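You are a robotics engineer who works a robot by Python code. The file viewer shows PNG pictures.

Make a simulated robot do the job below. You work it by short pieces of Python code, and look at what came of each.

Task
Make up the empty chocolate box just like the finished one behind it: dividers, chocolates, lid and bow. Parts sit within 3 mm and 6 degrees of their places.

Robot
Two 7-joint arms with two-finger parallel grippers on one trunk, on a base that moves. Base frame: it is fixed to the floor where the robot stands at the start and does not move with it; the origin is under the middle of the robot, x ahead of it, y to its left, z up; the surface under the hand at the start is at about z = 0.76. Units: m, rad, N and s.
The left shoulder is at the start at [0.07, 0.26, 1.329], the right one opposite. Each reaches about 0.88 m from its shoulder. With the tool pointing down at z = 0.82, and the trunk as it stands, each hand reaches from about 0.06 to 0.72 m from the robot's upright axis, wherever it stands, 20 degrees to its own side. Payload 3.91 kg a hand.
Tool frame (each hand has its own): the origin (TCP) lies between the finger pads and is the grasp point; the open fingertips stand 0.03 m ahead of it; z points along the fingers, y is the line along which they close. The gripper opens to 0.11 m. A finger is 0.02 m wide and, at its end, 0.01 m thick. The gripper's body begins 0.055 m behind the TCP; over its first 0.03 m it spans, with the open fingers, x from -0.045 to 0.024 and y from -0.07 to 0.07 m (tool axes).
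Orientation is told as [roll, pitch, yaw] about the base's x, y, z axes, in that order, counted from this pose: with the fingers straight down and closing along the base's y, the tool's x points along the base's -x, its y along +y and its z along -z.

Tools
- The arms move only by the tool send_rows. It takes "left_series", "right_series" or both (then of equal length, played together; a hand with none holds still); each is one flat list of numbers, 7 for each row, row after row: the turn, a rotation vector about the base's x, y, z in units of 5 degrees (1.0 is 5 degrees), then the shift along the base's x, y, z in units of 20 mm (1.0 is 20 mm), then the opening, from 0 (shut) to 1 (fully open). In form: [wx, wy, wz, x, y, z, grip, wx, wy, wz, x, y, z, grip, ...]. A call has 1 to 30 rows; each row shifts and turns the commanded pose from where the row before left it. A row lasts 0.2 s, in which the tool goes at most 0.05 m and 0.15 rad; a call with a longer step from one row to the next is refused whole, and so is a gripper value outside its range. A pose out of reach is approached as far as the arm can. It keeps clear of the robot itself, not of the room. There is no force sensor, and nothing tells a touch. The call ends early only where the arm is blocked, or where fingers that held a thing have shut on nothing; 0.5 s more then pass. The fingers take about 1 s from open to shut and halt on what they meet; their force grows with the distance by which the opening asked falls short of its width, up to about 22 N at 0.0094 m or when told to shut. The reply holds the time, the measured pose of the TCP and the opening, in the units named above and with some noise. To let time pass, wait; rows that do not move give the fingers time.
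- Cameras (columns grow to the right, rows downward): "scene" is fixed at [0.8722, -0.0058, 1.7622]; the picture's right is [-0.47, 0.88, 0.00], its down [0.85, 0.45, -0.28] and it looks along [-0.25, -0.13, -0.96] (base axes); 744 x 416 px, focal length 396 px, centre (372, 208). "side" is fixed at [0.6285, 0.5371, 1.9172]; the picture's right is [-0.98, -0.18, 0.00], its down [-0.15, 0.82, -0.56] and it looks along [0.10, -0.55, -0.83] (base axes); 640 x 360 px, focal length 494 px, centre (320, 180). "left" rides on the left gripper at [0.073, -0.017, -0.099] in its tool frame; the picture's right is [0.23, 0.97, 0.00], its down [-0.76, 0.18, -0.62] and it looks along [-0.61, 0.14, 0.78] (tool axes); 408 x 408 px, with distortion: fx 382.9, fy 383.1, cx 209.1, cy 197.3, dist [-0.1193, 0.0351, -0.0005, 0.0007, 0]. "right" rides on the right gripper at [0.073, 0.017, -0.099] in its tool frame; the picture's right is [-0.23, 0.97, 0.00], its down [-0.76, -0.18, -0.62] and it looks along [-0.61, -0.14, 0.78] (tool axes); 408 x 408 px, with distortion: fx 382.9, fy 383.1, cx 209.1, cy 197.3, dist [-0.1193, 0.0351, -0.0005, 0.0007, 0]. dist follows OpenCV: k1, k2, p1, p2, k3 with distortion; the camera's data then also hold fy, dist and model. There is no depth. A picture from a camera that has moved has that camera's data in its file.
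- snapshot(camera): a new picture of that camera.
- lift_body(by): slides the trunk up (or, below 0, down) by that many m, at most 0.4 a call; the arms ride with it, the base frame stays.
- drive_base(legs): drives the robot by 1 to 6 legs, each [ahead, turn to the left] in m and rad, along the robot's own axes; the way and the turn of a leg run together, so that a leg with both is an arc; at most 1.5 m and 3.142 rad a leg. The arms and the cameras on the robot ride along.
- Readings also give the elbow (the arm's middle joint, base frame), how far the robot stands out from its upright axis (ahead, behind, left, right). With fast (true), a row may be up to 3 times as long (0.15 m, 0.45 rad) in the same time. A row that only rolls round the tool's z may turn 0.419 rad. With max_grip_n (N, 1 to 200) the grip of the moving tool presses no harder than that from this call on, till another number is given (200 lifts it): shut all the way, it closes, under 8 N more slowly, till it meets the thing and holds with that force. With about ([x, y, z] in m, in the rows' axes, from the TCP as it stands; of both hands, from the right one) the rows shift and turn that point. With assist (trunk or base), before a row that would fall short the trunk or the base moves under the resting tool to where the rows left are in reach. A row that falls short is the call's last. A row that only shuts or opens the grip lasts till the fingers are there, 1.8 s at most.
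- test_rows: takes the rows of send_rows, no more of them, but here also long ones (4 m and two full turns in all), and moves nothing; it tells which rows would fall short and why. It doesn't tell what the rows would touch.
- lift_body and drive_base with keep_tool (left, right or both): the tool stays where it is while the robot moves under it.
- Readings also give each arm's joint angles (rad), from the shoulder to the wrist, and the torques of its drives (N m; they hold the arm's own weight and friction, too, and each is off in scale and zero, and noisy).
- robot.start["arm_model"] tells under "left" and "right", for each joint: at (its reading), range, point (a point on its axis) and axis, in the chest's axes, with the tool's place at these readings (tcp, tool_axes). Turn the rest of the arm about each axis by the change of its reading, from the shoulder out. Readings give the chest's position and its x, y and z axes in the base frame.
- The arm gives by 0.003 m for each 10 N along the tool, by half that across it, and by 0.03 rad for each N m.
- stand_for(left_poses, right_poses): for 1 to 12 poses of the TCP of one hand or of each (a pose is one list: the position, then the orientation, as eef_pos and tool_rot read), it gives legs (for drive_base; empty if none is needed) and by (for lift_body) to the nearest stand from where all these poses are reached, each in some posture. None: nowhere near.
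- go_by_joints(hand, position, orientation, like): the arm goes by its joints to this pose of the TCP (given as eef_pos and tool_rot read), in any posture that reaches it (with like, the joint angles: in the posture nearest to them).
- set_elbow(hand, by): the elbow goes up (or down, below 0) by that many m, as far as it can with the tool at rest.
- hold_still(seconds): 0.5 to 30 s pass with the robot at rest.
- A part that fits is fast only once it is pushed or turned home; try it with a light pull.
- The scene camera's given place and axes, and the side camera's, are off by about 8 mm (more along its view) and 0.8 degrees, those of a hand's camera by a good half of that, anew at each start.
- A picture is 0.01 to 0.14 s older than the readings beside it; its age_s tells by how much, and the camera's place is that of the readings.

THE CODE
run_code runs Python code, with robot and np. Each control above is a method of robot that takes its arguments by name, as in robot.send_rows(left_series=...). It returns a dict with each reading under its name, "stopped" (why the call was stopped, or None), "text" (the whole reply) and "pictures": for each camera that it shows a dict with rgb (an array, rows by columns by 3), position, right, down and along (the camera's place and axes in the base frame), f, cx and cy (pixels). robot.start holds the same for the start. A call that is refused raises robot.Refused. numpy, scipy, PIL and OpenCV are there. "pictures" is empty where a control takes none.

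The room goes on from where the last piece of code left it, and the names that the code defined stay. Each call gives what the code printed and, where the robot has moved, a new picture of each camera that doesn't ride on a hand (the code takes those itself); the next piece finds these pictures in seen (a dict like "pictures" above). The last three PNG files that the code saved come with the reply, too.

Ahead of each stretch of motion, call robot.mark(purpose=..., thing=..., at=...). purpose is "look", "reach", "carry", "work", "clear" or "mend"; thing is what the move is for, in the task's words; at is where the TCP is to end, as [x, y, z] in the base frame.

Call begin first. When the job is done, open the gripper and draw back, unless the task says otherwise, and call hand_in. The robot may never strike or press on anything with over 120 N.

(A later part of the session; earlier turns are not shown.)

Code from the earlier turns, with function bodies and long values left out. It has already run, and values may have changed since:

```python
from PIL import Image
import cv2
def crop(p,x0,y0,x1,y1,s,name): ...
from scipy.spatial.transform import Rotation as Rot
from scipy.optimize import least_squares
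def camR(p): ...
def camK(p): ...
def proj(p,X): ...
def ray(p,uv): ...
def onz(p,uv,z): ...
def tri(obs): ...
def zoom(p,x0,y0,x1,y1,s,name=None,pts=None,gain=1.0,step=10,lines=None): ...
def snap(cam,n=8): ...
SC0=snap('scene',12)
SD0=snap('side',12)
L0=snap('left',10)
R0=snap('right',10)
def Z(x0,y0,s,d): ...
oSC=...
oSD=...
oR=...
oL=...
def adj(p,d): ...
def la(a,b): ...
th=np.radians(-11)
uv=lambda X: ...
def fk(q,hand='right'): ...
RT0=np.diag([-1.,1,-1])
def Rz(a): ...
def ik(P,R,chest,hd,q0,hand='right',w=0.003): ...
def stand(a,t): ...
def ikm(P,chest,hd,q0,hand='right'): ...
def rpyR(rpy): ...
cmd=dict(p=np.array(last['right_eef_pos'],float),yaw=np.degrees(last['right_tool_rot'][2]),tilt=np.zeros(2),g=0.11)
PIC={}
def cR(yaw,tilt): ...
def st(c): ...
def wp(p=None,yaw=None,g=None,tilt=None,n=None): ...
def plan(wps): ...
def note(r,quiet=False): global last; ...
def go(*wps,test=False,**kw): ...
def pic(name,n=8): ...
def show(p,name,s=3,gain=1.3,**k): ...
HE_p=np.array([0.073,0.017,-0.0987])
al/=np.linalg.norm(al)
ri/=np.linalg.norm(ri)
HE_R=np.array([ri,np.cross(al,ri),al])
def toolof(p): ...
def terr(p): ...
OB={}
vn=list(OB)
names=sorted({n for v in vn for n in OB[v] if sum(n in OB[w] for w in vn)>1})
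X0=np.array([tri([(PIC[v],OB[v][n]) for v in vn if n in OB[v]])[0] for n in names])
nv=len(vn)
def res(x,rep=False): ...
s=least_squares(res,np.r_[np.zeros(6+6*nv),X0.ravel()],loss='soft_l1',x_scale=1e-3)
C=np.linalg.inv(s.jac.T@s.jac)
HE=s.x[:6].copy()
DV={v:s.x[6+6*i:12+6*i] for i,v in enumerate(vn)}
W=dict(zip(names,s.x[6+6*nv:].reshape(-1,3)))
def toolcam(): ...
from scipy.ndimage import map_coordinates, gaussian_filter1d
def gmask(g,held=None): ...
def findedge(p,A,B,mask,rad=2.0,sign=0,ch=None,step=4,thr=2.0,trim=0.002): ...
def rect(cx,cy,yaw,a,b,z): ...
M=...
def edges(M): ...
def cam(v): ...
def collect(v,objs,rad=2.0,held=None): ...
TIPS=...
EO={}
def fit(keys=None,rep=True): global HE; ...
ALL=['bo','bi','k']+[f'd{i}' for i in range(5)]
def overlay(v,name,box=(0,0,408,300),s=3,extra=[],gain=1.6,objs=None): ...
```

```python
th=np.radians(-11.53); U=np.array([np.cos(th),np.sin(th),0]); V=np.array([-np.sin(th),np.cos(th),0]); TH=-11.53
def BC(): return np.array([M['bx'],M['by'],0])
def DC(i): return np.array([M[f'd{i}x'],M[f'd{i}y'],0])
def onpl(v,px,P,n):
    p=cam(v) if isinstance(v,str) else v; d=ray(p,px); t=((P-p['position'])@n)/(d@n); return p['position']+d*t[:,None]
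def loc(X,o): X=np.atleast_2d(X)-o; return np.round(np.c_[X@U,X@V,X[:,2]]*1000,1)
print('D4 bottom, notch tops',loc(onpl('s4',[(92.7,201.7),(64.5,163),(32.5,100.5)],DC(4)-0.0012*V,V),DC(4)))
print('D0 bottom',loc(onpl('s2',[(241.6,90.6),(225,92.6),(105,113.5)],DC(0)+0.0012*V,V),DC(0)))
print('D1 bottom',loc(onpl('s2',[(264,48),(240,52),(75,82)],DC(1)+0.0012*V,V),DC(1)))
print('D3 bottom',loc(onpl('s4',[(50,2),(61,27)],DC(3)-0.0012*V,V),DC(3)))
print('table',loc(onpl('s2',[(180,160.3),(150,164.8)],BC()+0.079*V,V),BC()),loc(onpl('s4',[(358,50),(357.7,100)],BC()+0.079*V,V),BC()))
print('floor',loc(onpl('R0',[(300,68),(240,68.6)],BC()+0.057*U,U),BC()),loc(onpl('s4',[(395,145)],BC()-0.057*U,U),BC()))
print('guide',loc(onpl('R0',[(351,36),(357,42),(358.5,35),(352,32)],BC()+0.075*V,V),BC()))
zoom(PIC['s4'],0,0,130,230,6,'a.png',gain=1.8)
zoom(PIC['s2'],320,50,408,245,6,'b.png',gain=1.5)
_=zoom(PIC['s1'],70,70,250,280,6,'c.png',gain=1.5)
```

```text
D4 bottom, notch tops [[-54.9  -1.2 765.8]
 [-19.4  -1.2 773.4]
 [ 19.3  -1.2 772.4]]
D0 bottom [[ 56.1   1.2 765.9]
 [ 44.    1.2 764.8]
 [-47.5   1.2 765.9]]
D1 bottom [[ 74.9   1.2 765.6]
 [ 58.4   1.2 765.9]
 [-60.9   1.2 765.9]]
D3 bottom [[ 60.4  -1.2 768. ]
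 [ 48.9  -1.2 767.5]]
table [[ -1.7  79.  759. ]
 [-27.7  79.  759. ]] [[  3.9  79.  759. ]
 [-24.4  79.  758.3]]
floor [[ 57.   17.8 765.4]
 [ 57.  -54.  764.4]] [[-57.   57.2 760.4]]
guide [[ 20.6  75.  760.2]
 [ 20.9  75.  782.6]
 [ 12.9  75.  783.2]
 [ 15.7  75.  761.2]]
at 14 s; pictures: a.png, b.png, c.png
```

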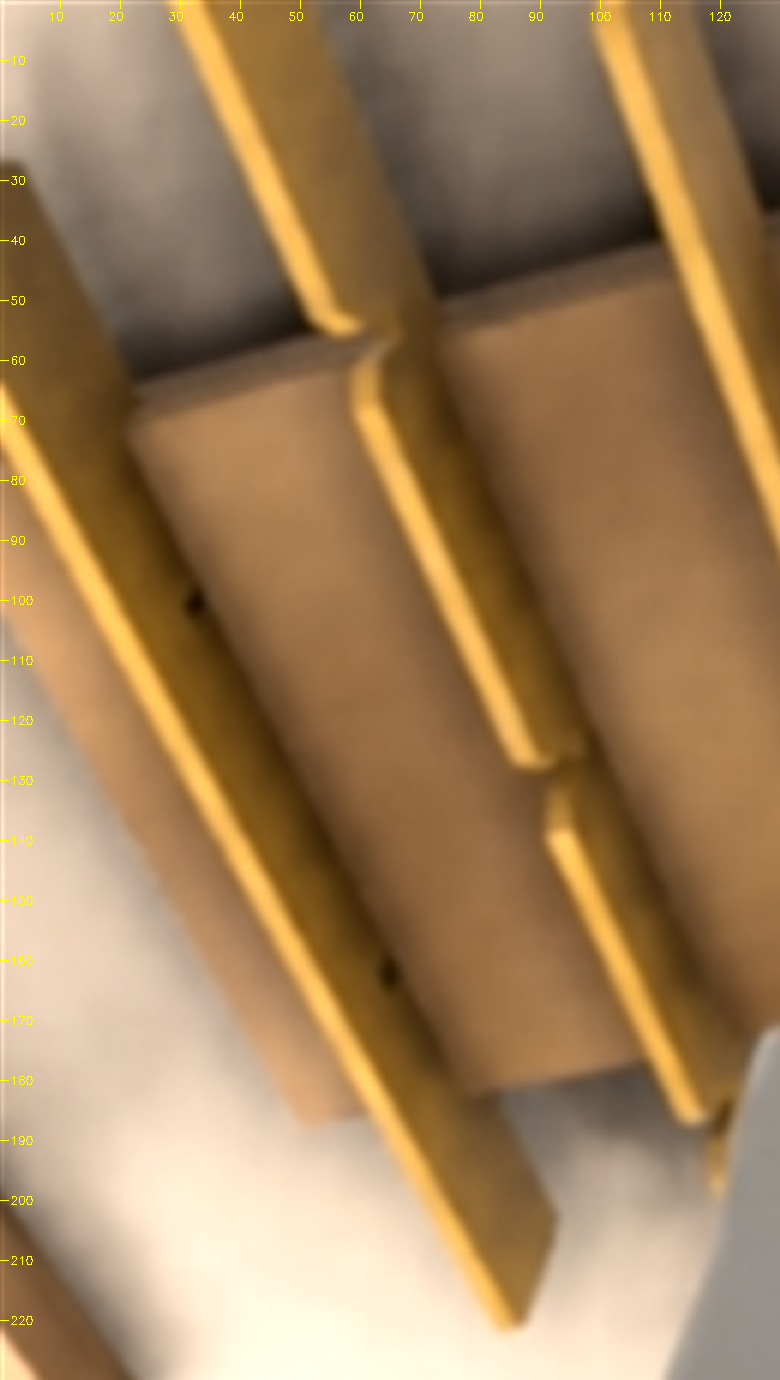

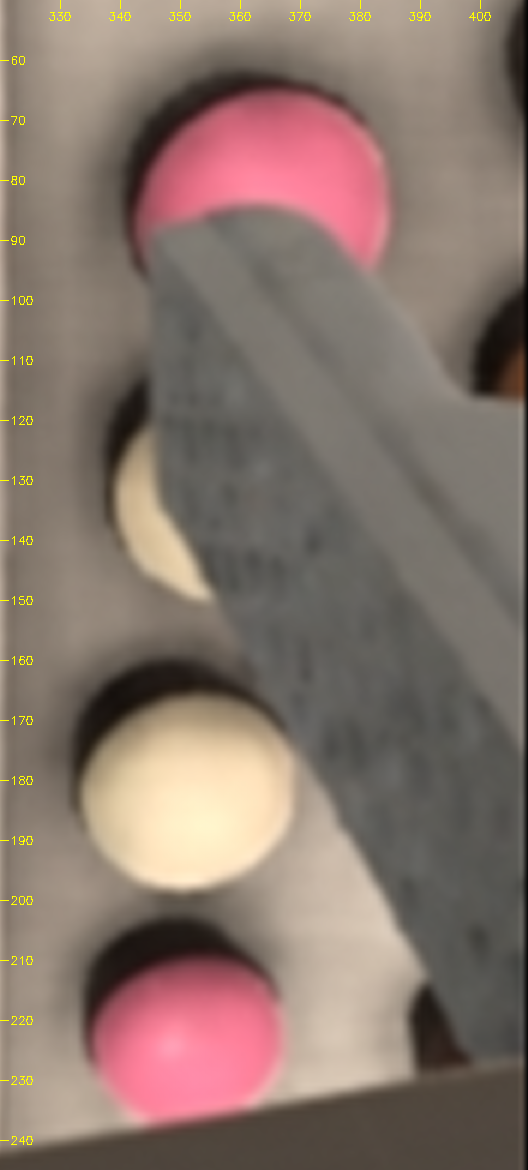

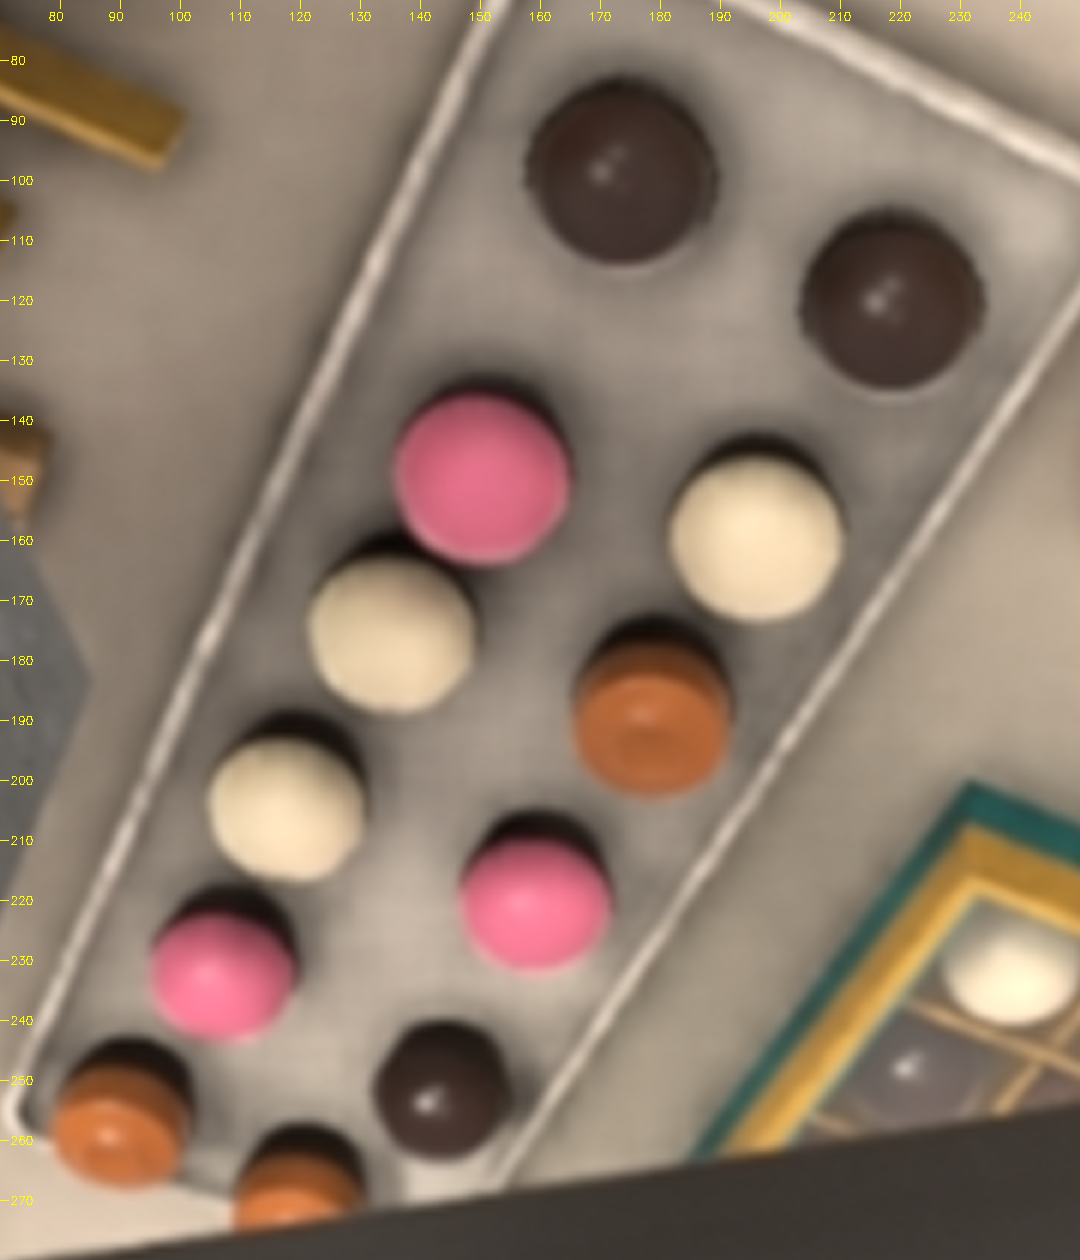

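```python
def tool(v):
    p=cam(v); tc=toolcam(); Rt=camR(p).T@camR(tc); return p['position']-Rt@tc['position'],Rt
def tstate(v):
    P,Rt=tool(v); c=PIC[v]['cmd']; e=np.degrees((Rot.from_matrix(Rt@RT0)*cR(c[3],c[4:6]).inv()).as_rotvec())
    return P,P-c[:3],e
def tprint(v):
    P,dp,e=tstate(v); print(v,'true',np.round(P*1000,1),'yaw',round(PIC[v]['cmd'][3]+e[2],2),'off',np.round(dp*1000,1),'rot off deg',np.round(e,2))
for v in('s1','s2','s3','s4'): tprint(v)
OFF=np.array([0.0014,-0.0001,-0.0009]); YOFF=-0.25
def T(P,z=None):
    P=np.array(P,float).copy()
    if z is not None: P[2]=z
    return P-OFF
go(wp(T(DC(1),0.822),TH-180-YOFF,g=0.016,n=3),wp(T(DC(1),0.804),n=3))
pic('g1a'); EO['g1a']=collect('g1a',ALL,2.5); fit(); tprint('g1a'); print(loc(tool('g1a')[0],DC(1)))
_=overlay('g1a','a.png')
```

```text
s1 true [746.2 -19.4 999.1] yaw -60.23 off [ 1.2  0.6 -0.9] rot off deg [-0.14  0.11 -0.23]
s2 true [633.8 -91.8 924.4] yaw -98.17 off [ 1.8  0.2 -0.6] rot off deg [ 0.04 -0.21 -0.17]
s3 true [615.7 -98.4 886.4] yaw -148.31 off [ 1.7 -0.4 -1.6] rot off deg [ 0.04  0.08 -0.31]
s4 true [598.4 -99.3 847.2] yaw -191.23 off [ 1.4 -0.3 -0.8] rot off deg [ 0.03  0.07 -0.23]
t 15.2 pos [0.5968, -0.0952, 0.8031] err mm [ 1.9  0.2 -1.8] rot err mrad [0. 2. 5.] open 0.018 stopped None 
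   q [1.126, -0.01, 2.276, 2.046, 1.127, -0.709, 0.169] tau [14.55, 2.31, -3.6, 4.09, -0.08, -0.09, -0.03] elbow [0.6563 0.2459 1.1478] chest z 1.3297
tips 0.5 [5.72333591e-05 1.04279049e-03]
R0 236 [-0.1  0.1 -0.  -0.2 -0.3  0. ] med 0.13
s1 309 [-0.1 -0.   0.1 -0.  -0.   0. ] med 0.3
s2 613 [ 0.1 -0.3 -0.4  0.4 -0.3  1.4] med 0.13
s3 592 [-0.1 -0.3  0.5  0.5 -0.2 -0. ] med 0.11
s4 472 [-0.3 -0.  -0.4  0.4  0.9 -1.7] med 0.13
g1a 175 [ 0.6  0.3 -0.1 -0.8 -0.1  0.5] med 0.15
HE [ 1.77  0.66 -5.48 -5.8   1.83  0.28] [0.22 0.2  0.45 1.08 1.16 1.2 ]
{'bx': (563.95, 0.3), 'by': (-253.61, 0.3), 'byaw': (-11.57, 1.7), 'ba': (60.3, 0.1), 'bb': (79.13, 0.1), 'bt': (3.12, 0.1), 'bz': (789.62, 0.5), 'kx': (601.8, 0.2), 'ky': (-68.21, 0.2), 'kyaw': (-11.49, 1.8), 'ka': (35.45, 0.1), 'kb': (73.68, 0.2), 'kz': (771.06, 0.5), 'dt': (1.24, 0.0), 'dz': (783.18, 0.5), 'dL': (74.58, 0.1), 'dS': (55.84, 0.1), 'd0x': (590.89, 0.2), 'd0y': (-122.85, 0.2), 'd0yaw': (-11.57, 1.9), 'd1x': (596.48, 0.2), 'd1y': (-95.35, 0.2), 'd1yaw': (-11.54, 1.7), 'd2x': (602.27, 0.2), 'd2y': (-67.86, 0.2), 'd2yaw': (-11.53, 1.8), 'd3x': (607.61, 0.3), 'd3y': (-40.31, 0.2), 'd3yaw': (-11.45, 1.6), 'd4x': (613.91, 0.3), 'd4y': (-12.87, 0.2), 'd4yaw': (-11.58, 2.1)}
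g1a true [596.8 -95.3 803.4] yaw -191.01 off [ 1.9  0.1 -1.5] rot off deg [0.05 0.11 0.27]
[[3.000e-01 1.000e-01 8.034e+02]]
at 15 s; pictures: scene, side, a.png
```

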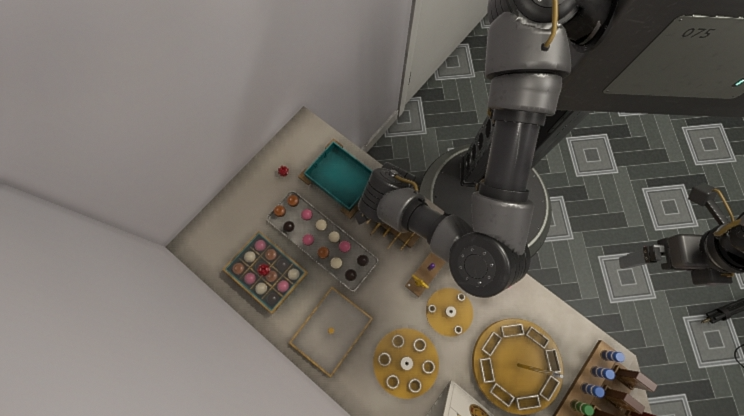

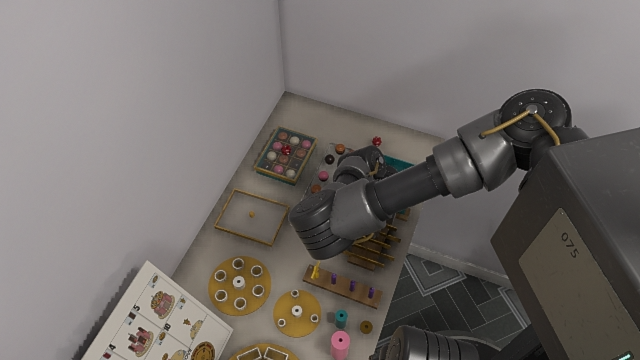

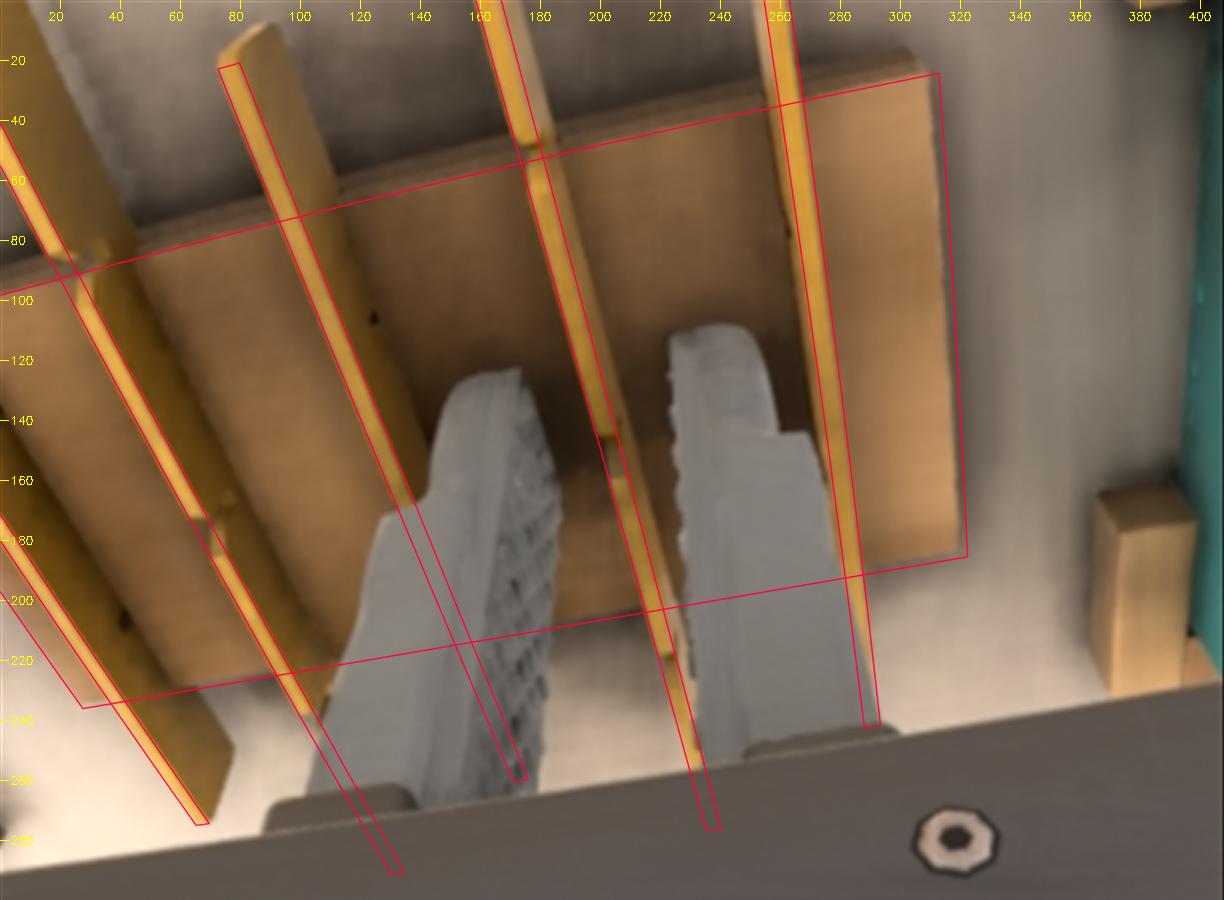

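```python
def grip(g,**kw):
    r=robot.send_rows(right_series=[0,0,0,0,0,0,g/0.11],**kw); cmd['g']=g; note(r); return r
def up(dz): return cmd['p']+[0,0,dz]
go(wp(yaw=cmd['yaw']-0.35,g=0.012,n=1),wp(g=0,n=1))
show(pic('g1b'),'a.png',gain=1.6)
robot.mark(purpose='carry',thing='first long divider',at=(BC()-0.019*U+[0,0,0.801]).tolist())
go(wp(up(0.012),n=3),wp(up(0.04),n=3))
show(pic('g1c'),'b.png',gain=1.6); tprint('g1b'); tprint('g1c')
```

```text
t 15.9 pos [0.5945, -0.0974, 0.8025] err mm [-0.4 -2.  -2.4] rot err mrad [3. 4. 1.] open 0.0016 stopped None 
   q [1.124, -0.009, 2.278, 2.046, 1.127, -0.709, 0.175] tau [14.26, 2.74, -3.19, 4.49, -0.06, -0.09, -0.06] elbow [0.6592 0.2451 1.1483] chest z 1.3297
t 17.6 pos [0.5963, -0.094, 0.8421] err mm [ 1.4  1.4 -2.8] rot err mrad [2. 2. 1.] open 0.0015 stopped None 
   q [1.206, 0.026, 2.246, 2.176, 1.216, -0.67, 0.007] tau [13.96, 2.62, -3.34, 4.29, 0.07, -0.04, 0.01] elbow [0.6758 0.2439 1.1764] chest z 1.3296
g1b true [596.4 -95.9 803.7] yaw -191.55 off [ 1.6 -0.5 -1.2] rot off deg [0.04 0.04 0.08]
g1c true [596.6 -94.9 843.7] yaw -191.54 off [ 1.8  0.5 -1.2] rot off deg [-0.05  0.07  0.09]
at 18 s; pictures: scene, side, a.png, b.png
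```

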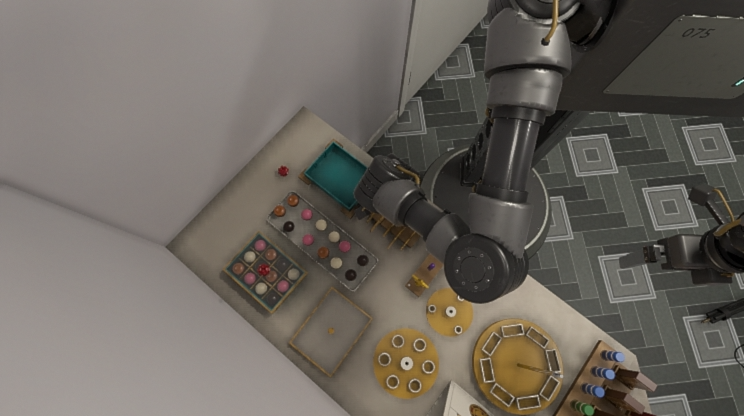

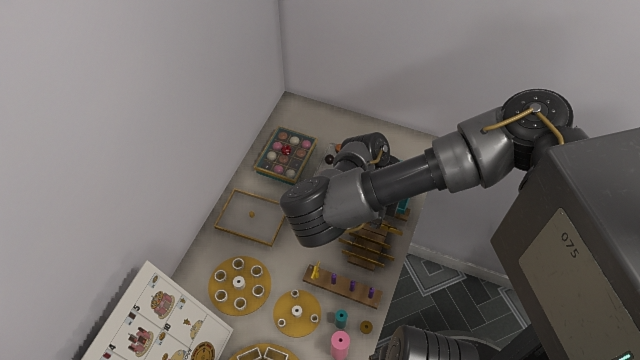

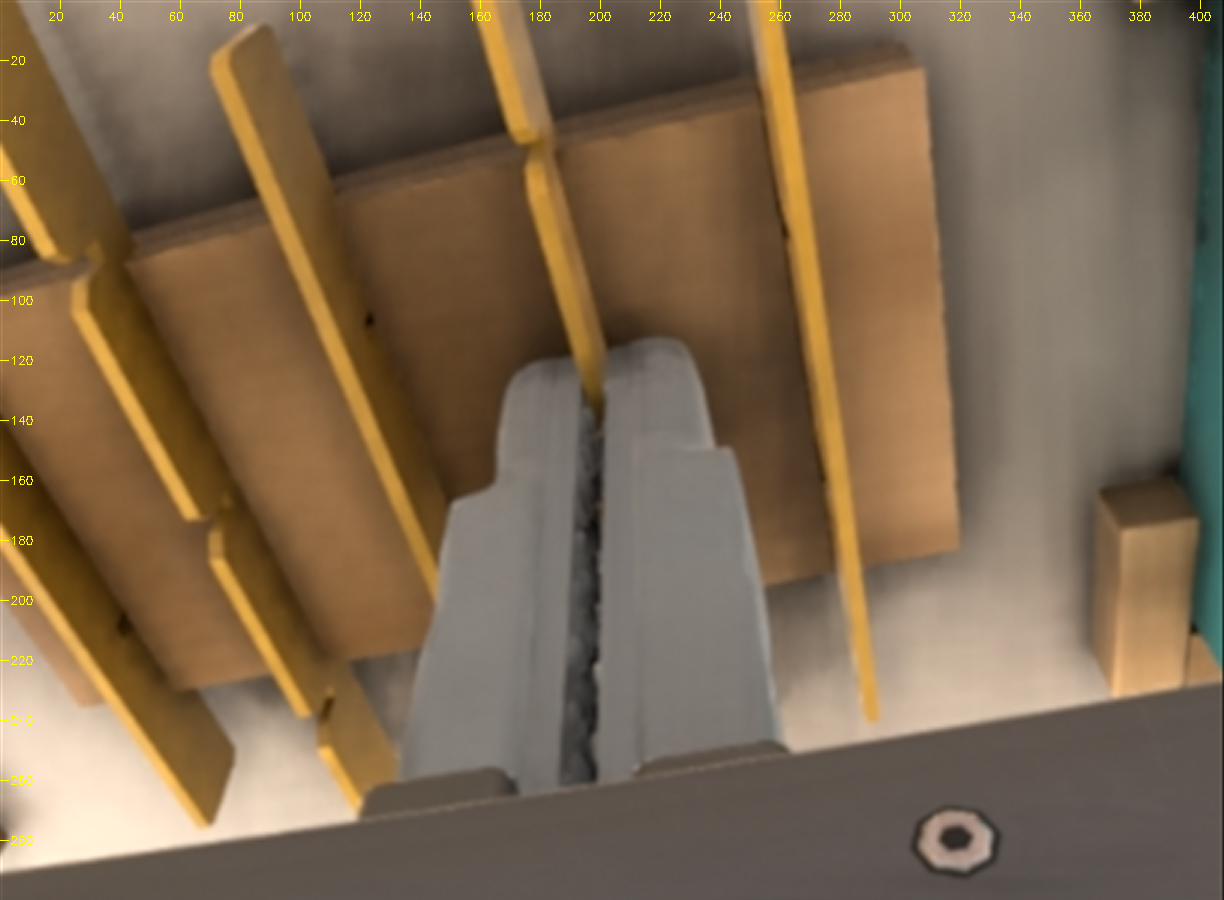

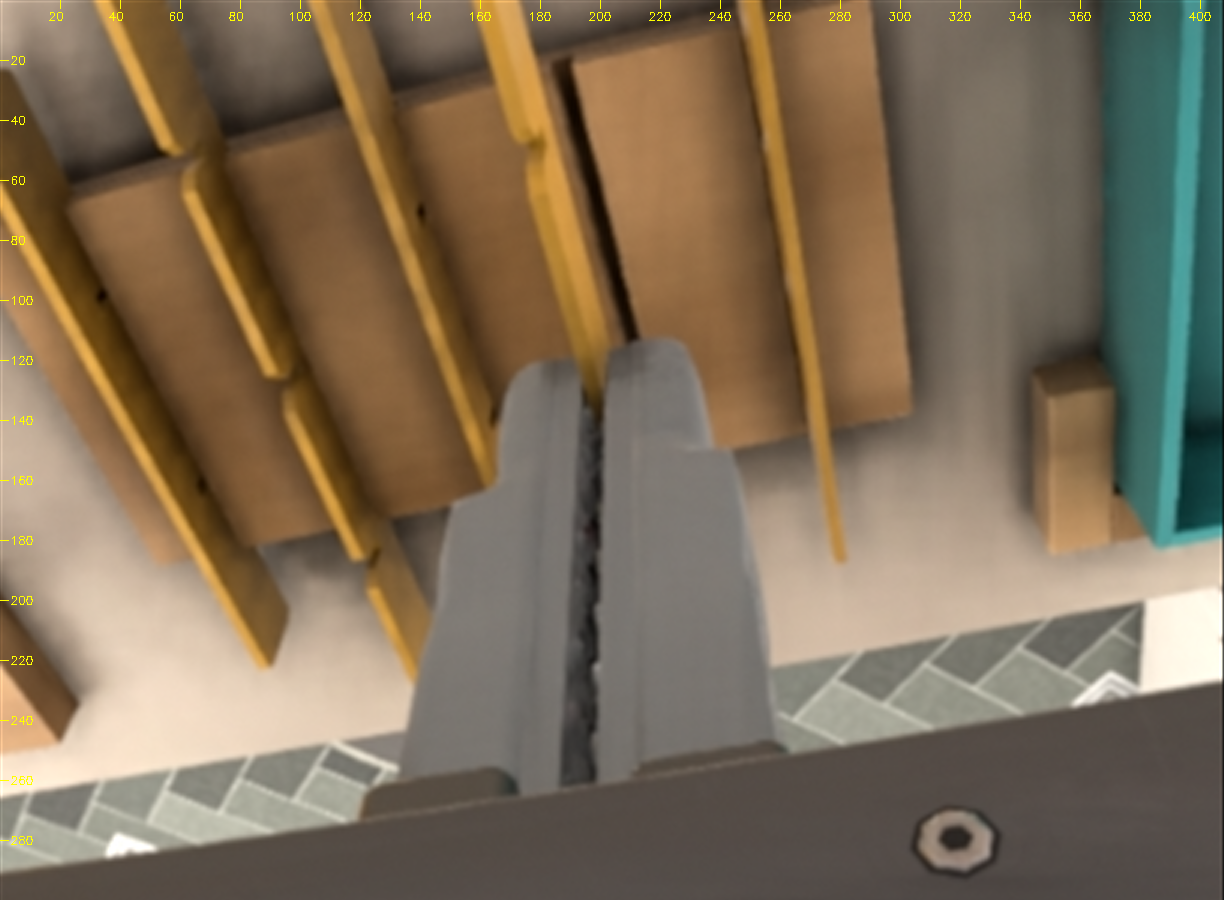

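```python
HELD=np.array([[x,y,z] for x in(-.075,.075) for y in(-.002,.002) for z in(0.019,0.04)])
def locate(v,objs,held=None,rep=True):
    """refine only this view's pose against the model"""
    for rad in(3.5,2.0):
        O_=collect(v,objs,rad,held); E=edges(M)
        X=np.vstack([E[k][0]+np.outer(o[:,0],E[k][1]-E[k][0]) for k,o in O_.items()]); O=np.vstack(list(O_.values()))
        w=np.concatenate([np.full(len(o),min(1,np.sqrt(5/len(o)))) for o in O_.values()])
        def f(d):
            z=((proj(adj(PIC[v],d+HE),X)-O[:,1:3])*O[:,3:5]).sum(1)/0.3
            return np.r_[w*z/(1+z*z/2)**0.25,d/np.array([.0005]*3+[.001]*3)]
        s=least_squares(f,DV.get(v,np.zeros(6)),x_scale=1e-3); DV[v]=s.x
    if rep: print(v,len(X),{k:len(o) for k,o in O_.items() if k[0] in('bo','bi')},'d',np.round(s.x*1000,1),'med',round(np.median(np.abs(s.fun[:-6]/w))*0.3,2)); tprint(v)
    return O_
rem=['bo','bi','d0','d2','d3','d4']
locate('g1b',rem,HELD); EO['g1c']=locate('g1c',rem,HELD); print(loc(tool('g1b')[0],DC(1)))
def inhand(v,ztop):
    tc=toolcam(); tc['f32']=PIC[v]['f32']; m=np.zeros((408,408),np.uint8)
    o=findedge(tc,[0.012,-0.0012,ztop],[0.055,-0.0012,ztop],m,4,[0,1,0],[.7,.4,-.8]); X=onz(tc,o[:,1:3],ztop); ok=np.abs(X[:,0]-0.038)>0.005
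    print('in hand: edge y',np.round(X[ok,1]*1000,2),'at x',np.round(X[ok,0][[0,-1]]*1000))
inhand('g1a',0.0203);inhand('g1b',0.0203);inhand('g1c',0.0203)
OFF=np.array([0.0016,0.0,-0.0012]); YOFF=0
S1=BC()-0.019*U
go(wp(T(0.5*(DC(1)+S1),0.856),TH-225,n=7),wp(T(S1,0.843),TH-270,n=7),wp(T(S1,0.833),n=2))
pic('p1a'); EO['p1a']=locate('p1a',rem,HELD); print(loc(tool('p1a')[0],S1))
show(PIC['p1a'],'a.png',gain=1.8); _=overlay('p1a','b.png',objs=rem)
```

```text
g1b 230 {} d [-0.   0.   0.4  0.1  0.2  0.3] med 0.21
g1b true [596.2 -95.8 803.3] yaw -191.55 off [ 1.3 -0.4 -1.6] rot off deg [0.02 0.04 0.08]
g1c 357 {('bo', 2): 36, ('bo', 3): 3, ('bi', 2): 34, ('bi', 3): 2} d [ 0.1  0.1  0.5  0.3 -0.6  1.2] med 0.14
g1c true [596.4 -94.8 843.3] yaw -191.61 off [ 1.5  0.6 -1.6] rot off deg [-0.07  0.07  0.02]
[[-2.000e-01 -5.000e-01  8.033e+02]]
in hand: edge y [-1.07 -1.   -0.98 -1.01 -0.98 -0.94 -0.91 -0.93 -0.87 -0.82 -0.78 -0.79
 -0.72] at x [14. 53.]
in hand: edge y [-1.1  -1.11 -1.07 -1.11 -1.1  -1.07 -1.1  -1.09 -1.12 -1.09 -1.06 -1.07
 -1.06] at x [14. 53.]
in hand: edge y [-1.02 -0.95 -0.95 -1.01 -1.03 -0.98 -0.97 -0.97 -0.96 -0.95 -0.98 -0.98
 -0.93] at x [14. 53.]
t 21.7 pos [0.5463, -0.2489, 0.8333] err mm [ 2.6  0.9 -0.9] rot err mrad [-3.  3.  3.] open 0.0015 stopped None 
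   q [1.107, 0.574, 2.384, 1.983, 1.215, -0.567, 1.169] tau [8.96, 6.19, -4.29, 3.74, -0.06, -0.11, -0.1] elbow [0.723  0.0425 1.1731] chest z 1.3298
p1a 178 {('bo', 1): 42, ('bo', 3): 46, ('bi', 1): 44, ('bi', 3): 46} d [ 0.7 -0.6  0.5  0.4  0.2  0.8] med 0.19
p1a true [ 545.1 -249.8  832. ] yaw -281.46 off [ 1.4  0.  -2.2] rot off deg [-0.12  0.22  0.07]
[[-2.00e-01 -0.00e+00  8.32e+02]]
at 22 s; pictures: scene, side, a.png, b.png
```

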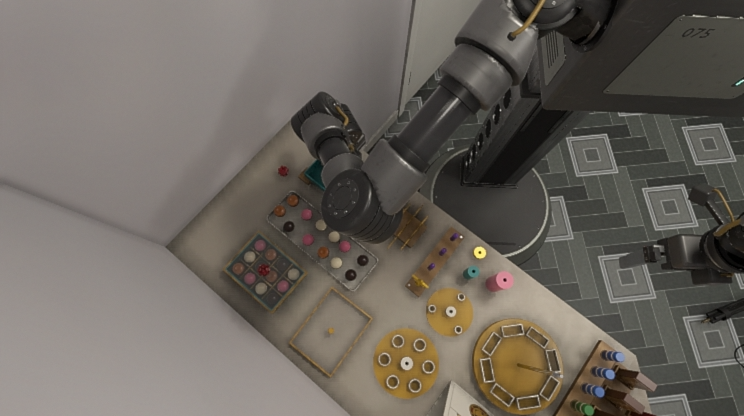

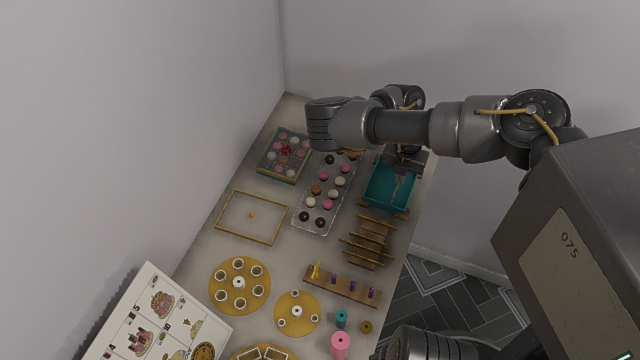

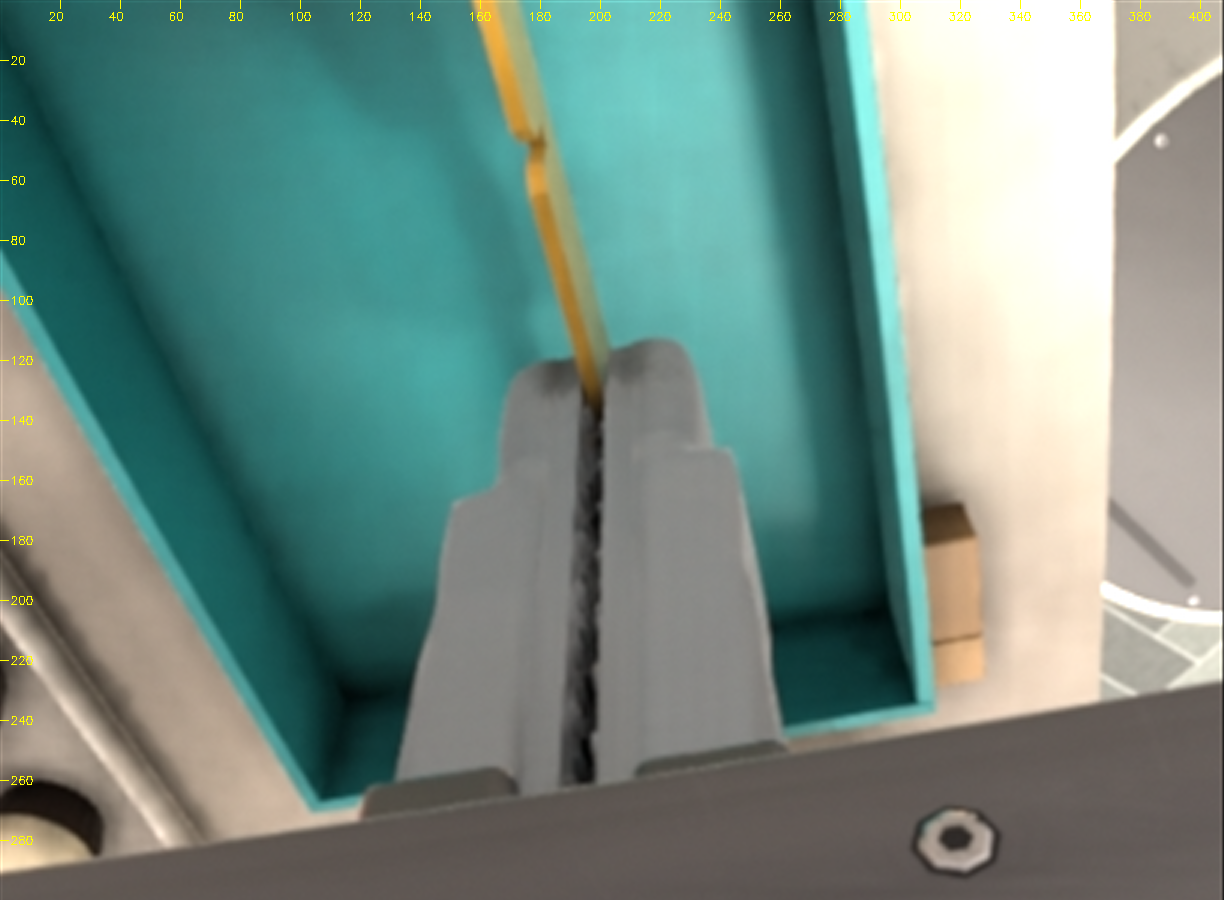

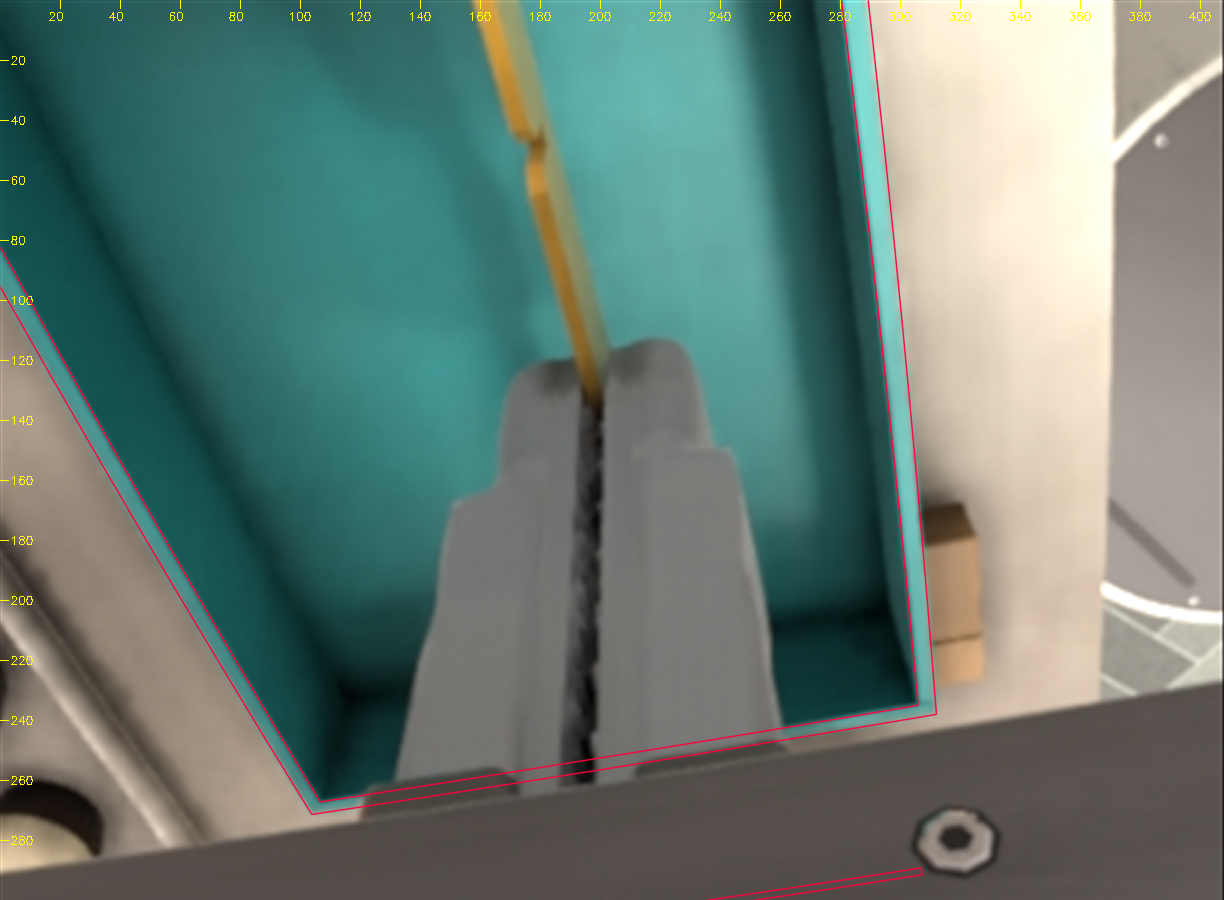

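```python
def gmask(g,held=None):
    tc=toolcam(); m=np.zeros((408,408),np.uint8)
    for sg in(-1,1):
        for (za,zb,w) in[(0.031,0.012,0.012),(0.014,-0.04,0.0155)]:
            P=np.array([[x,sg*(g/2+y),z] for x in(-.0105,.0105) for y in(-0.0,w) for z in(za,zb)])
            cv2.fillConvexPoly(m,cv2.convexHull(np.round(proj(tc,P)).astype(np.int32)),1)
    if held is not None: cv2.fillConvexPoly(m,cv2.convexHull(np.round(proj(tc,held)).astype(np.int32)),1)
    m=cv2.dilate(m,np.ones((9,9),np.uint8))
    cv2.fillConvexPoly(m,np.array([[0,287],[408,224],[408,408],[0,408]]),1)
    m[:4]=1;m[:,:4]=1;m[:,-5:]=1
    return m
EO['p1a']=locate('p1a',rem,HELD); print(loc(tool('p1a')[0],S1))
for v in EO: EO[v]={k:o for k,o in EO[v].items() if k[0]!='k'}
fit(); tprint('p1a'); print(loc(tool('p1a')[0],S1)); locate('g1b',rem,HELD); print(loc(tool('g1b')[0],DC(1)))
print('floor',loc(onpl('p1a',[(60,140),(100,210)],BC()+0.057*U,U),BC()),loc(onpl('p1a',[(280,205),(125,230)],BC()+0.076*V,V),BC()))
p=dict(PIC['p1a']); p['f32']=p['f32']*(1-0.4*gmask(0.0015,HELD))[:,:,None]; show(p,'a.png')
```

```text
p1a 201 {('bo', 1): 44, ('bo', 2): 7, ('bo', 3): 48, ('bi', 1): 44, ('bi', 2): 11, ('bi', 3): 47} d [ 0.7 -0.4  0.7  0.3  0.3  1.1] med 0.17
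p1a true [ 545.1 -249.5  832.1] yaw -281.47 off [ 1.4  0.3 -2.1] rot off deg [-0.1   0.23  0.06]
[[-2.000e-01  2.000e-01  8.321e+02]]
tips 0.5 [4.29397155e-05 1.00483340e-03]
R0 210 [-0.1  0.2  0.1 -0.7 -0.4  0.6] med 0.13
s1 257 [-0.2  0.   0.1 -0.  -0.3  0. ] med 0.28
s2 537 [ 0.1 -0.2 -0.6  0.3 -0.1  0.8] med 0.13
s3 488 [-0.1 -0.2  0.3  0.3  0.1 -0.8] med 0.11
s4 373 [-0.2  0.1 -0.3  0.5  1.1 -2.1] med 0.13
g1a 148 [ 0.7  0.  -0.3 -0.5 -0.   0.4] med 0.13
g1c 357 [ 0.1  0.   0.3  0.2 -0.1  1.1] med 0.11
p1a 201 [ 0.3 -0.1  0.3  0.1  0.5  0.2] med 0.13
HE [ 1.73  0.56 -5.32 -6.33  2.38  0.59] [0.22 0.18 0.45 0.93 1.06 1.09]
{'bx': (564.38, 0.2), 'by': (-253.54, 0.2), 'byaw': (-11.46, 1.4), 'ba': (60.2, 0.1), 'bb': (78.99, 0.1), 'bt': (3.04, 0.0), 'bz': (790.09, 0.4), 'kx': (601.8, 20.0), 'ky': (-68.21, 20.0), 'kyaw': (-11.49, 20.0), 'ka': (35.45, 20.0), 'kb': (73.68, 20.0), 'kz': (771.06, 20.0), 'dt': (1.23, 0.0), 'dz': (783.12, 0.4), 'dL': (74.63, 0.1), 'dS': (55.84, 0.1), 'd0x': (590.97, 0.2), 'd0y': (-123.02, 0.2), 'd0yaw': (-11.53, 1.7), 'd1x': (596.54, 0.2), 'd1y': (-95.54, 0.1), 'd1yaw': (-11.51, 1.5), 'd2x': (602.34, 0.2), 'd2y': (-68.07, 0.2), 'd2yaw': (-11.51, 1.6), 'd3x': (607.64, 0.2), 'd3y': (-40.52, 0.2), 'd3yaw': (-11.46, 1.4), 'd4x': (613.64, 0.3), 'd4y': (-13.04, 0.2), 'd4yaw': (-11.57, 1.8)}
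p1a true [ 545.6 -249.7  832.5] yaw -281.43 off [ 1.8  0.2 -1.7] rot off deg [-0.11  0.21  0.1 ]
[[2.000e-01 2.000e-01 8.325e+02]]
g1b 259 {} d [0.  0.1 0.4 0.3 0.7 1.1] med 0.18
g1b true [596.1 -95.8 803.4] yaw -191.57 off [ 1.2 -0.4 -1.5] rot off deg [-0.03  0.05  0.06]
[[-4.000e-01 -4.000e-01  8.034e+02]]
floor [[ 57.    2.4 768.3]
 [ 57.   53.2 765.3]] [[-47.3  76.  762.6]
 [ 50.7  76.  760.6]]
at 22 s; pictures: a.png
```

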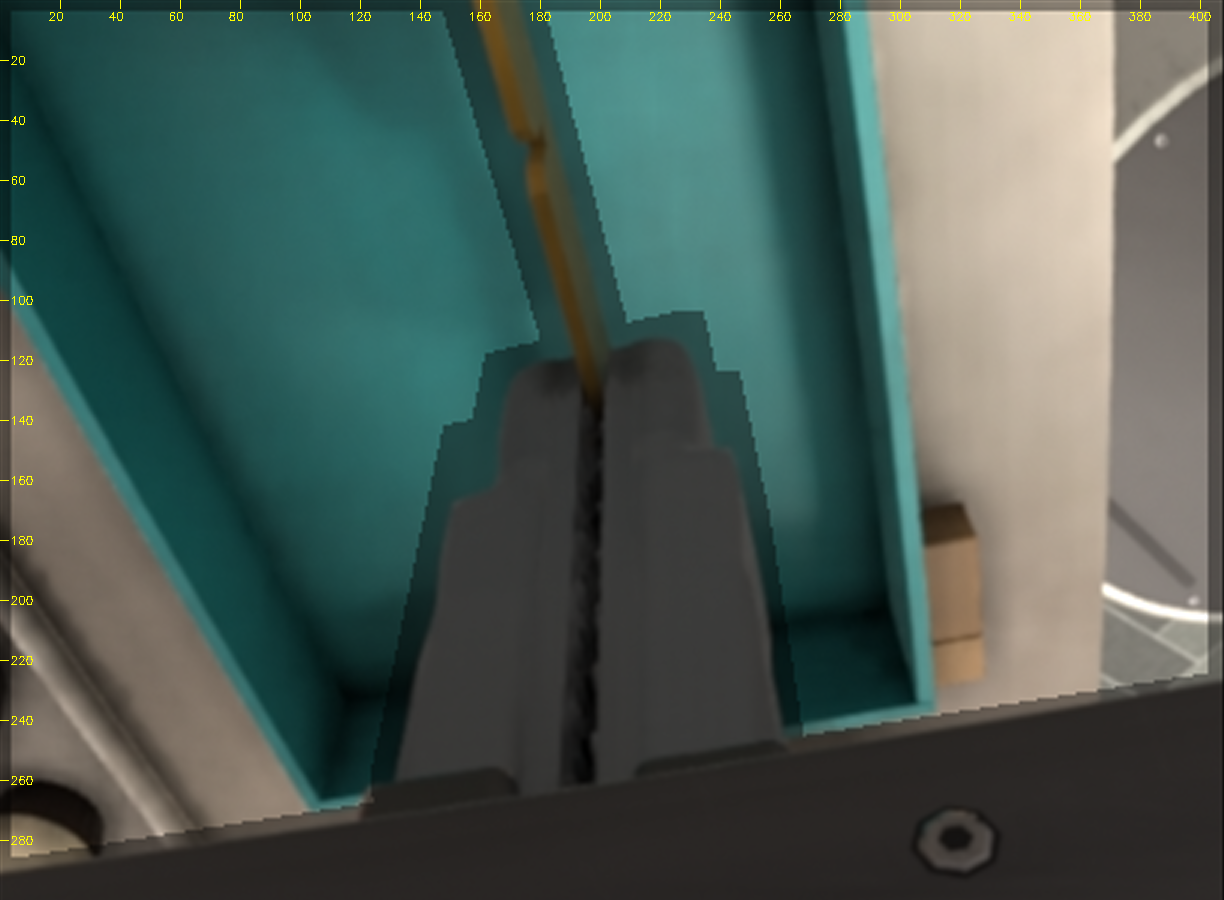

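```python
S1=BC()-0.019*U
OFF=np.array([0.0017,0.0001,-0.0016])
go(wp(T(S1+0.0003*V,0.812),n=6))
pic('p1b'); locate('p1b',rem,HELD); print(loc(tool('p1b')[0],S1)); inhand('p1b',0.0203)
def strip(vs,name,box=(140,0,260,160),s=3.5,gain=1.6): Image.fromarray(np.hstack([zoom(PIC[v],*box,s,gain=gain,step=20) for v in vs])).save(name)
strip(['g1c','p1a','p1b'],'a.png')
```

```text
t 23.2 pos [0.5463, -0.251, 0.812] err mm [ 2.2 -1.4 -1.6] rot err mrad [-3.  3.  3.] open 0.0015 stopped None 
   q [1.065, 0.557, 2.423, 1.916, 1.171, -0.585, 1.244] tau [9.06, 6.64, -3.76, 4.42, -0.1, -0.17, -0.05] elbow [0.7176 0.0455 1.1561] chest z 1.3298
p1b 145 {('bo', 1): 30, ('bo', 3): 41, ('bi', 1): 32, ('bi', 3): 42} d [ 0.3 -0.2  0.2  0.2 -0.3  0.7] med 0.14
p1b true [ 546.1 -251.4  812.3] yaw -281.3 off [ 1.9 -1.8 -1.3] rot off deg [-0.23  0.19  0.23]
[[ 6.000e-01 -1.500e+00  8.123e+02]]
in hand: edge y [-1.01 -0.97 -0.95 -0.98 -0.98 -0.94 -0.93 -0.96 -0.93 -0.93 -0.95 -0.93
 -0.94] at x [14. 53.]
at 23 s; pictures: scene, side, a.png
```

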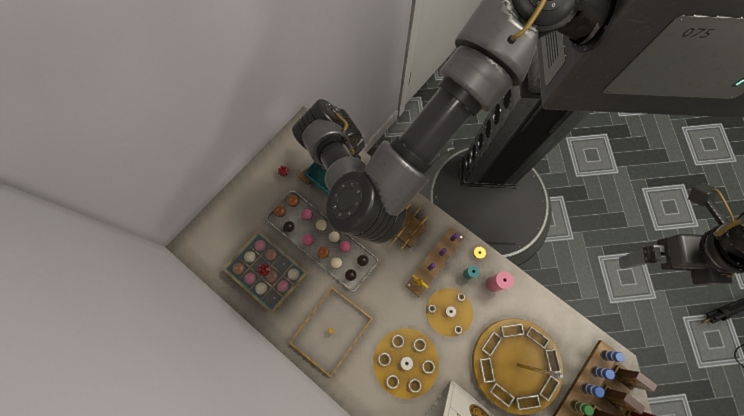

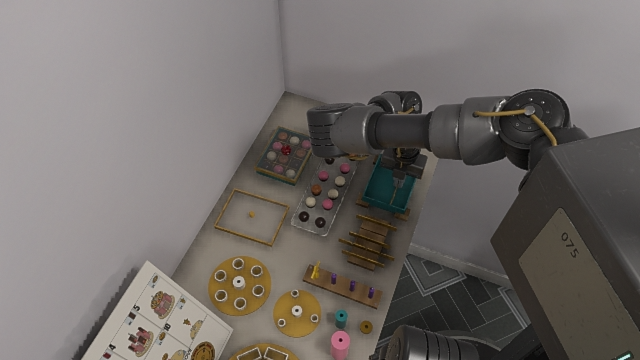

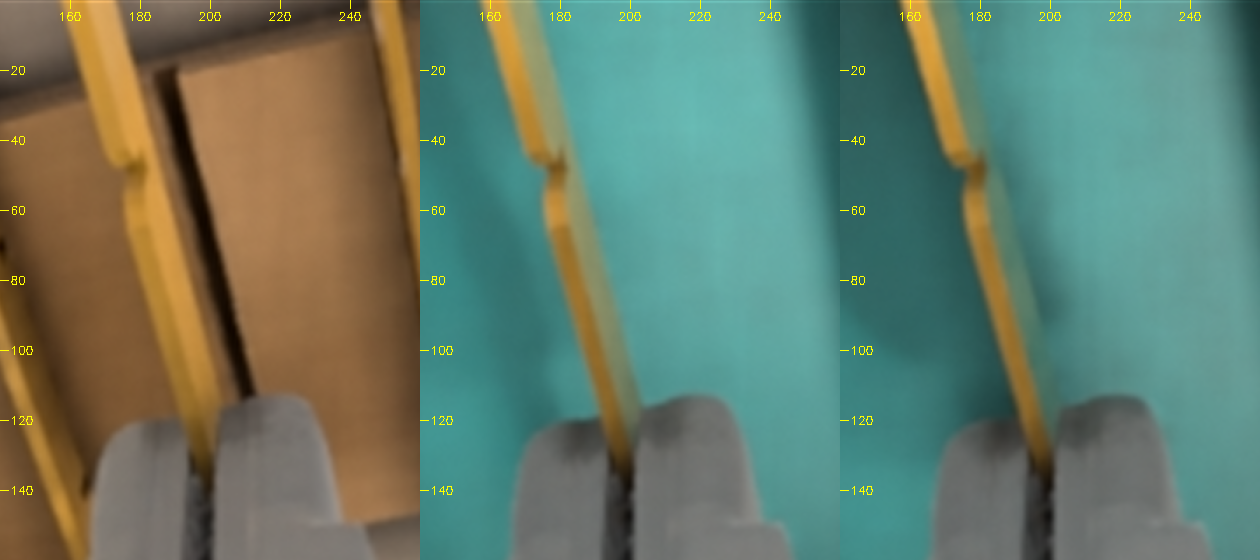

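```python
go(wp(up(-0.0115)+0.0014*V-0.0005*U,cmd['yaw']-0.15,n=4))
pic('p1c'); locate('p1c',rem,HELD); print(loc(tool('p1c')[0],S1)); inhand('p1c',0.0203)
strip(['p1a','p1b','p1c'],'a.png')
```

```text
t 24.4 pos [0.5466, -0.2482, 0.8008] err mm [ 2.7 -0.1 -1.3] rot err mrad [ 0.  2. -4.] open 0.0015 stopped None 
   q [1.011, 0.51, 2.403, 1.881, 1.206, -0.618, 1.309] tau [8.39, 7.12, -4.05, 4.26, -0.05, -0.23, 0.0] elbow [0.7079 0.0601 1.1394] chest z 1.3287
p1c 73 {('bo', 1): 21, ('bi', 1): 23, ('bi', 3): 29} d [-0.3  1.2 -1.4 -0.5 -0.6 -0.3] med 0.18
p1c true [ 544.5 -248.2  802.8] yaw -281.95 off [ 0.6 -0.1  0.7] rot off deg [-0.12  0.06 -0.27]
[[ -1.6   1.3 802.8]]
in hand: edge y [-1.02 -1.   -0.98 -0.98 -1.01 -0.97 -0.94 -0.98 -0.96 -0.95 -0.96 -0.95
 -0.96] at x [14. 53.]
at 24 s; pictures: scene, side, a.png
```

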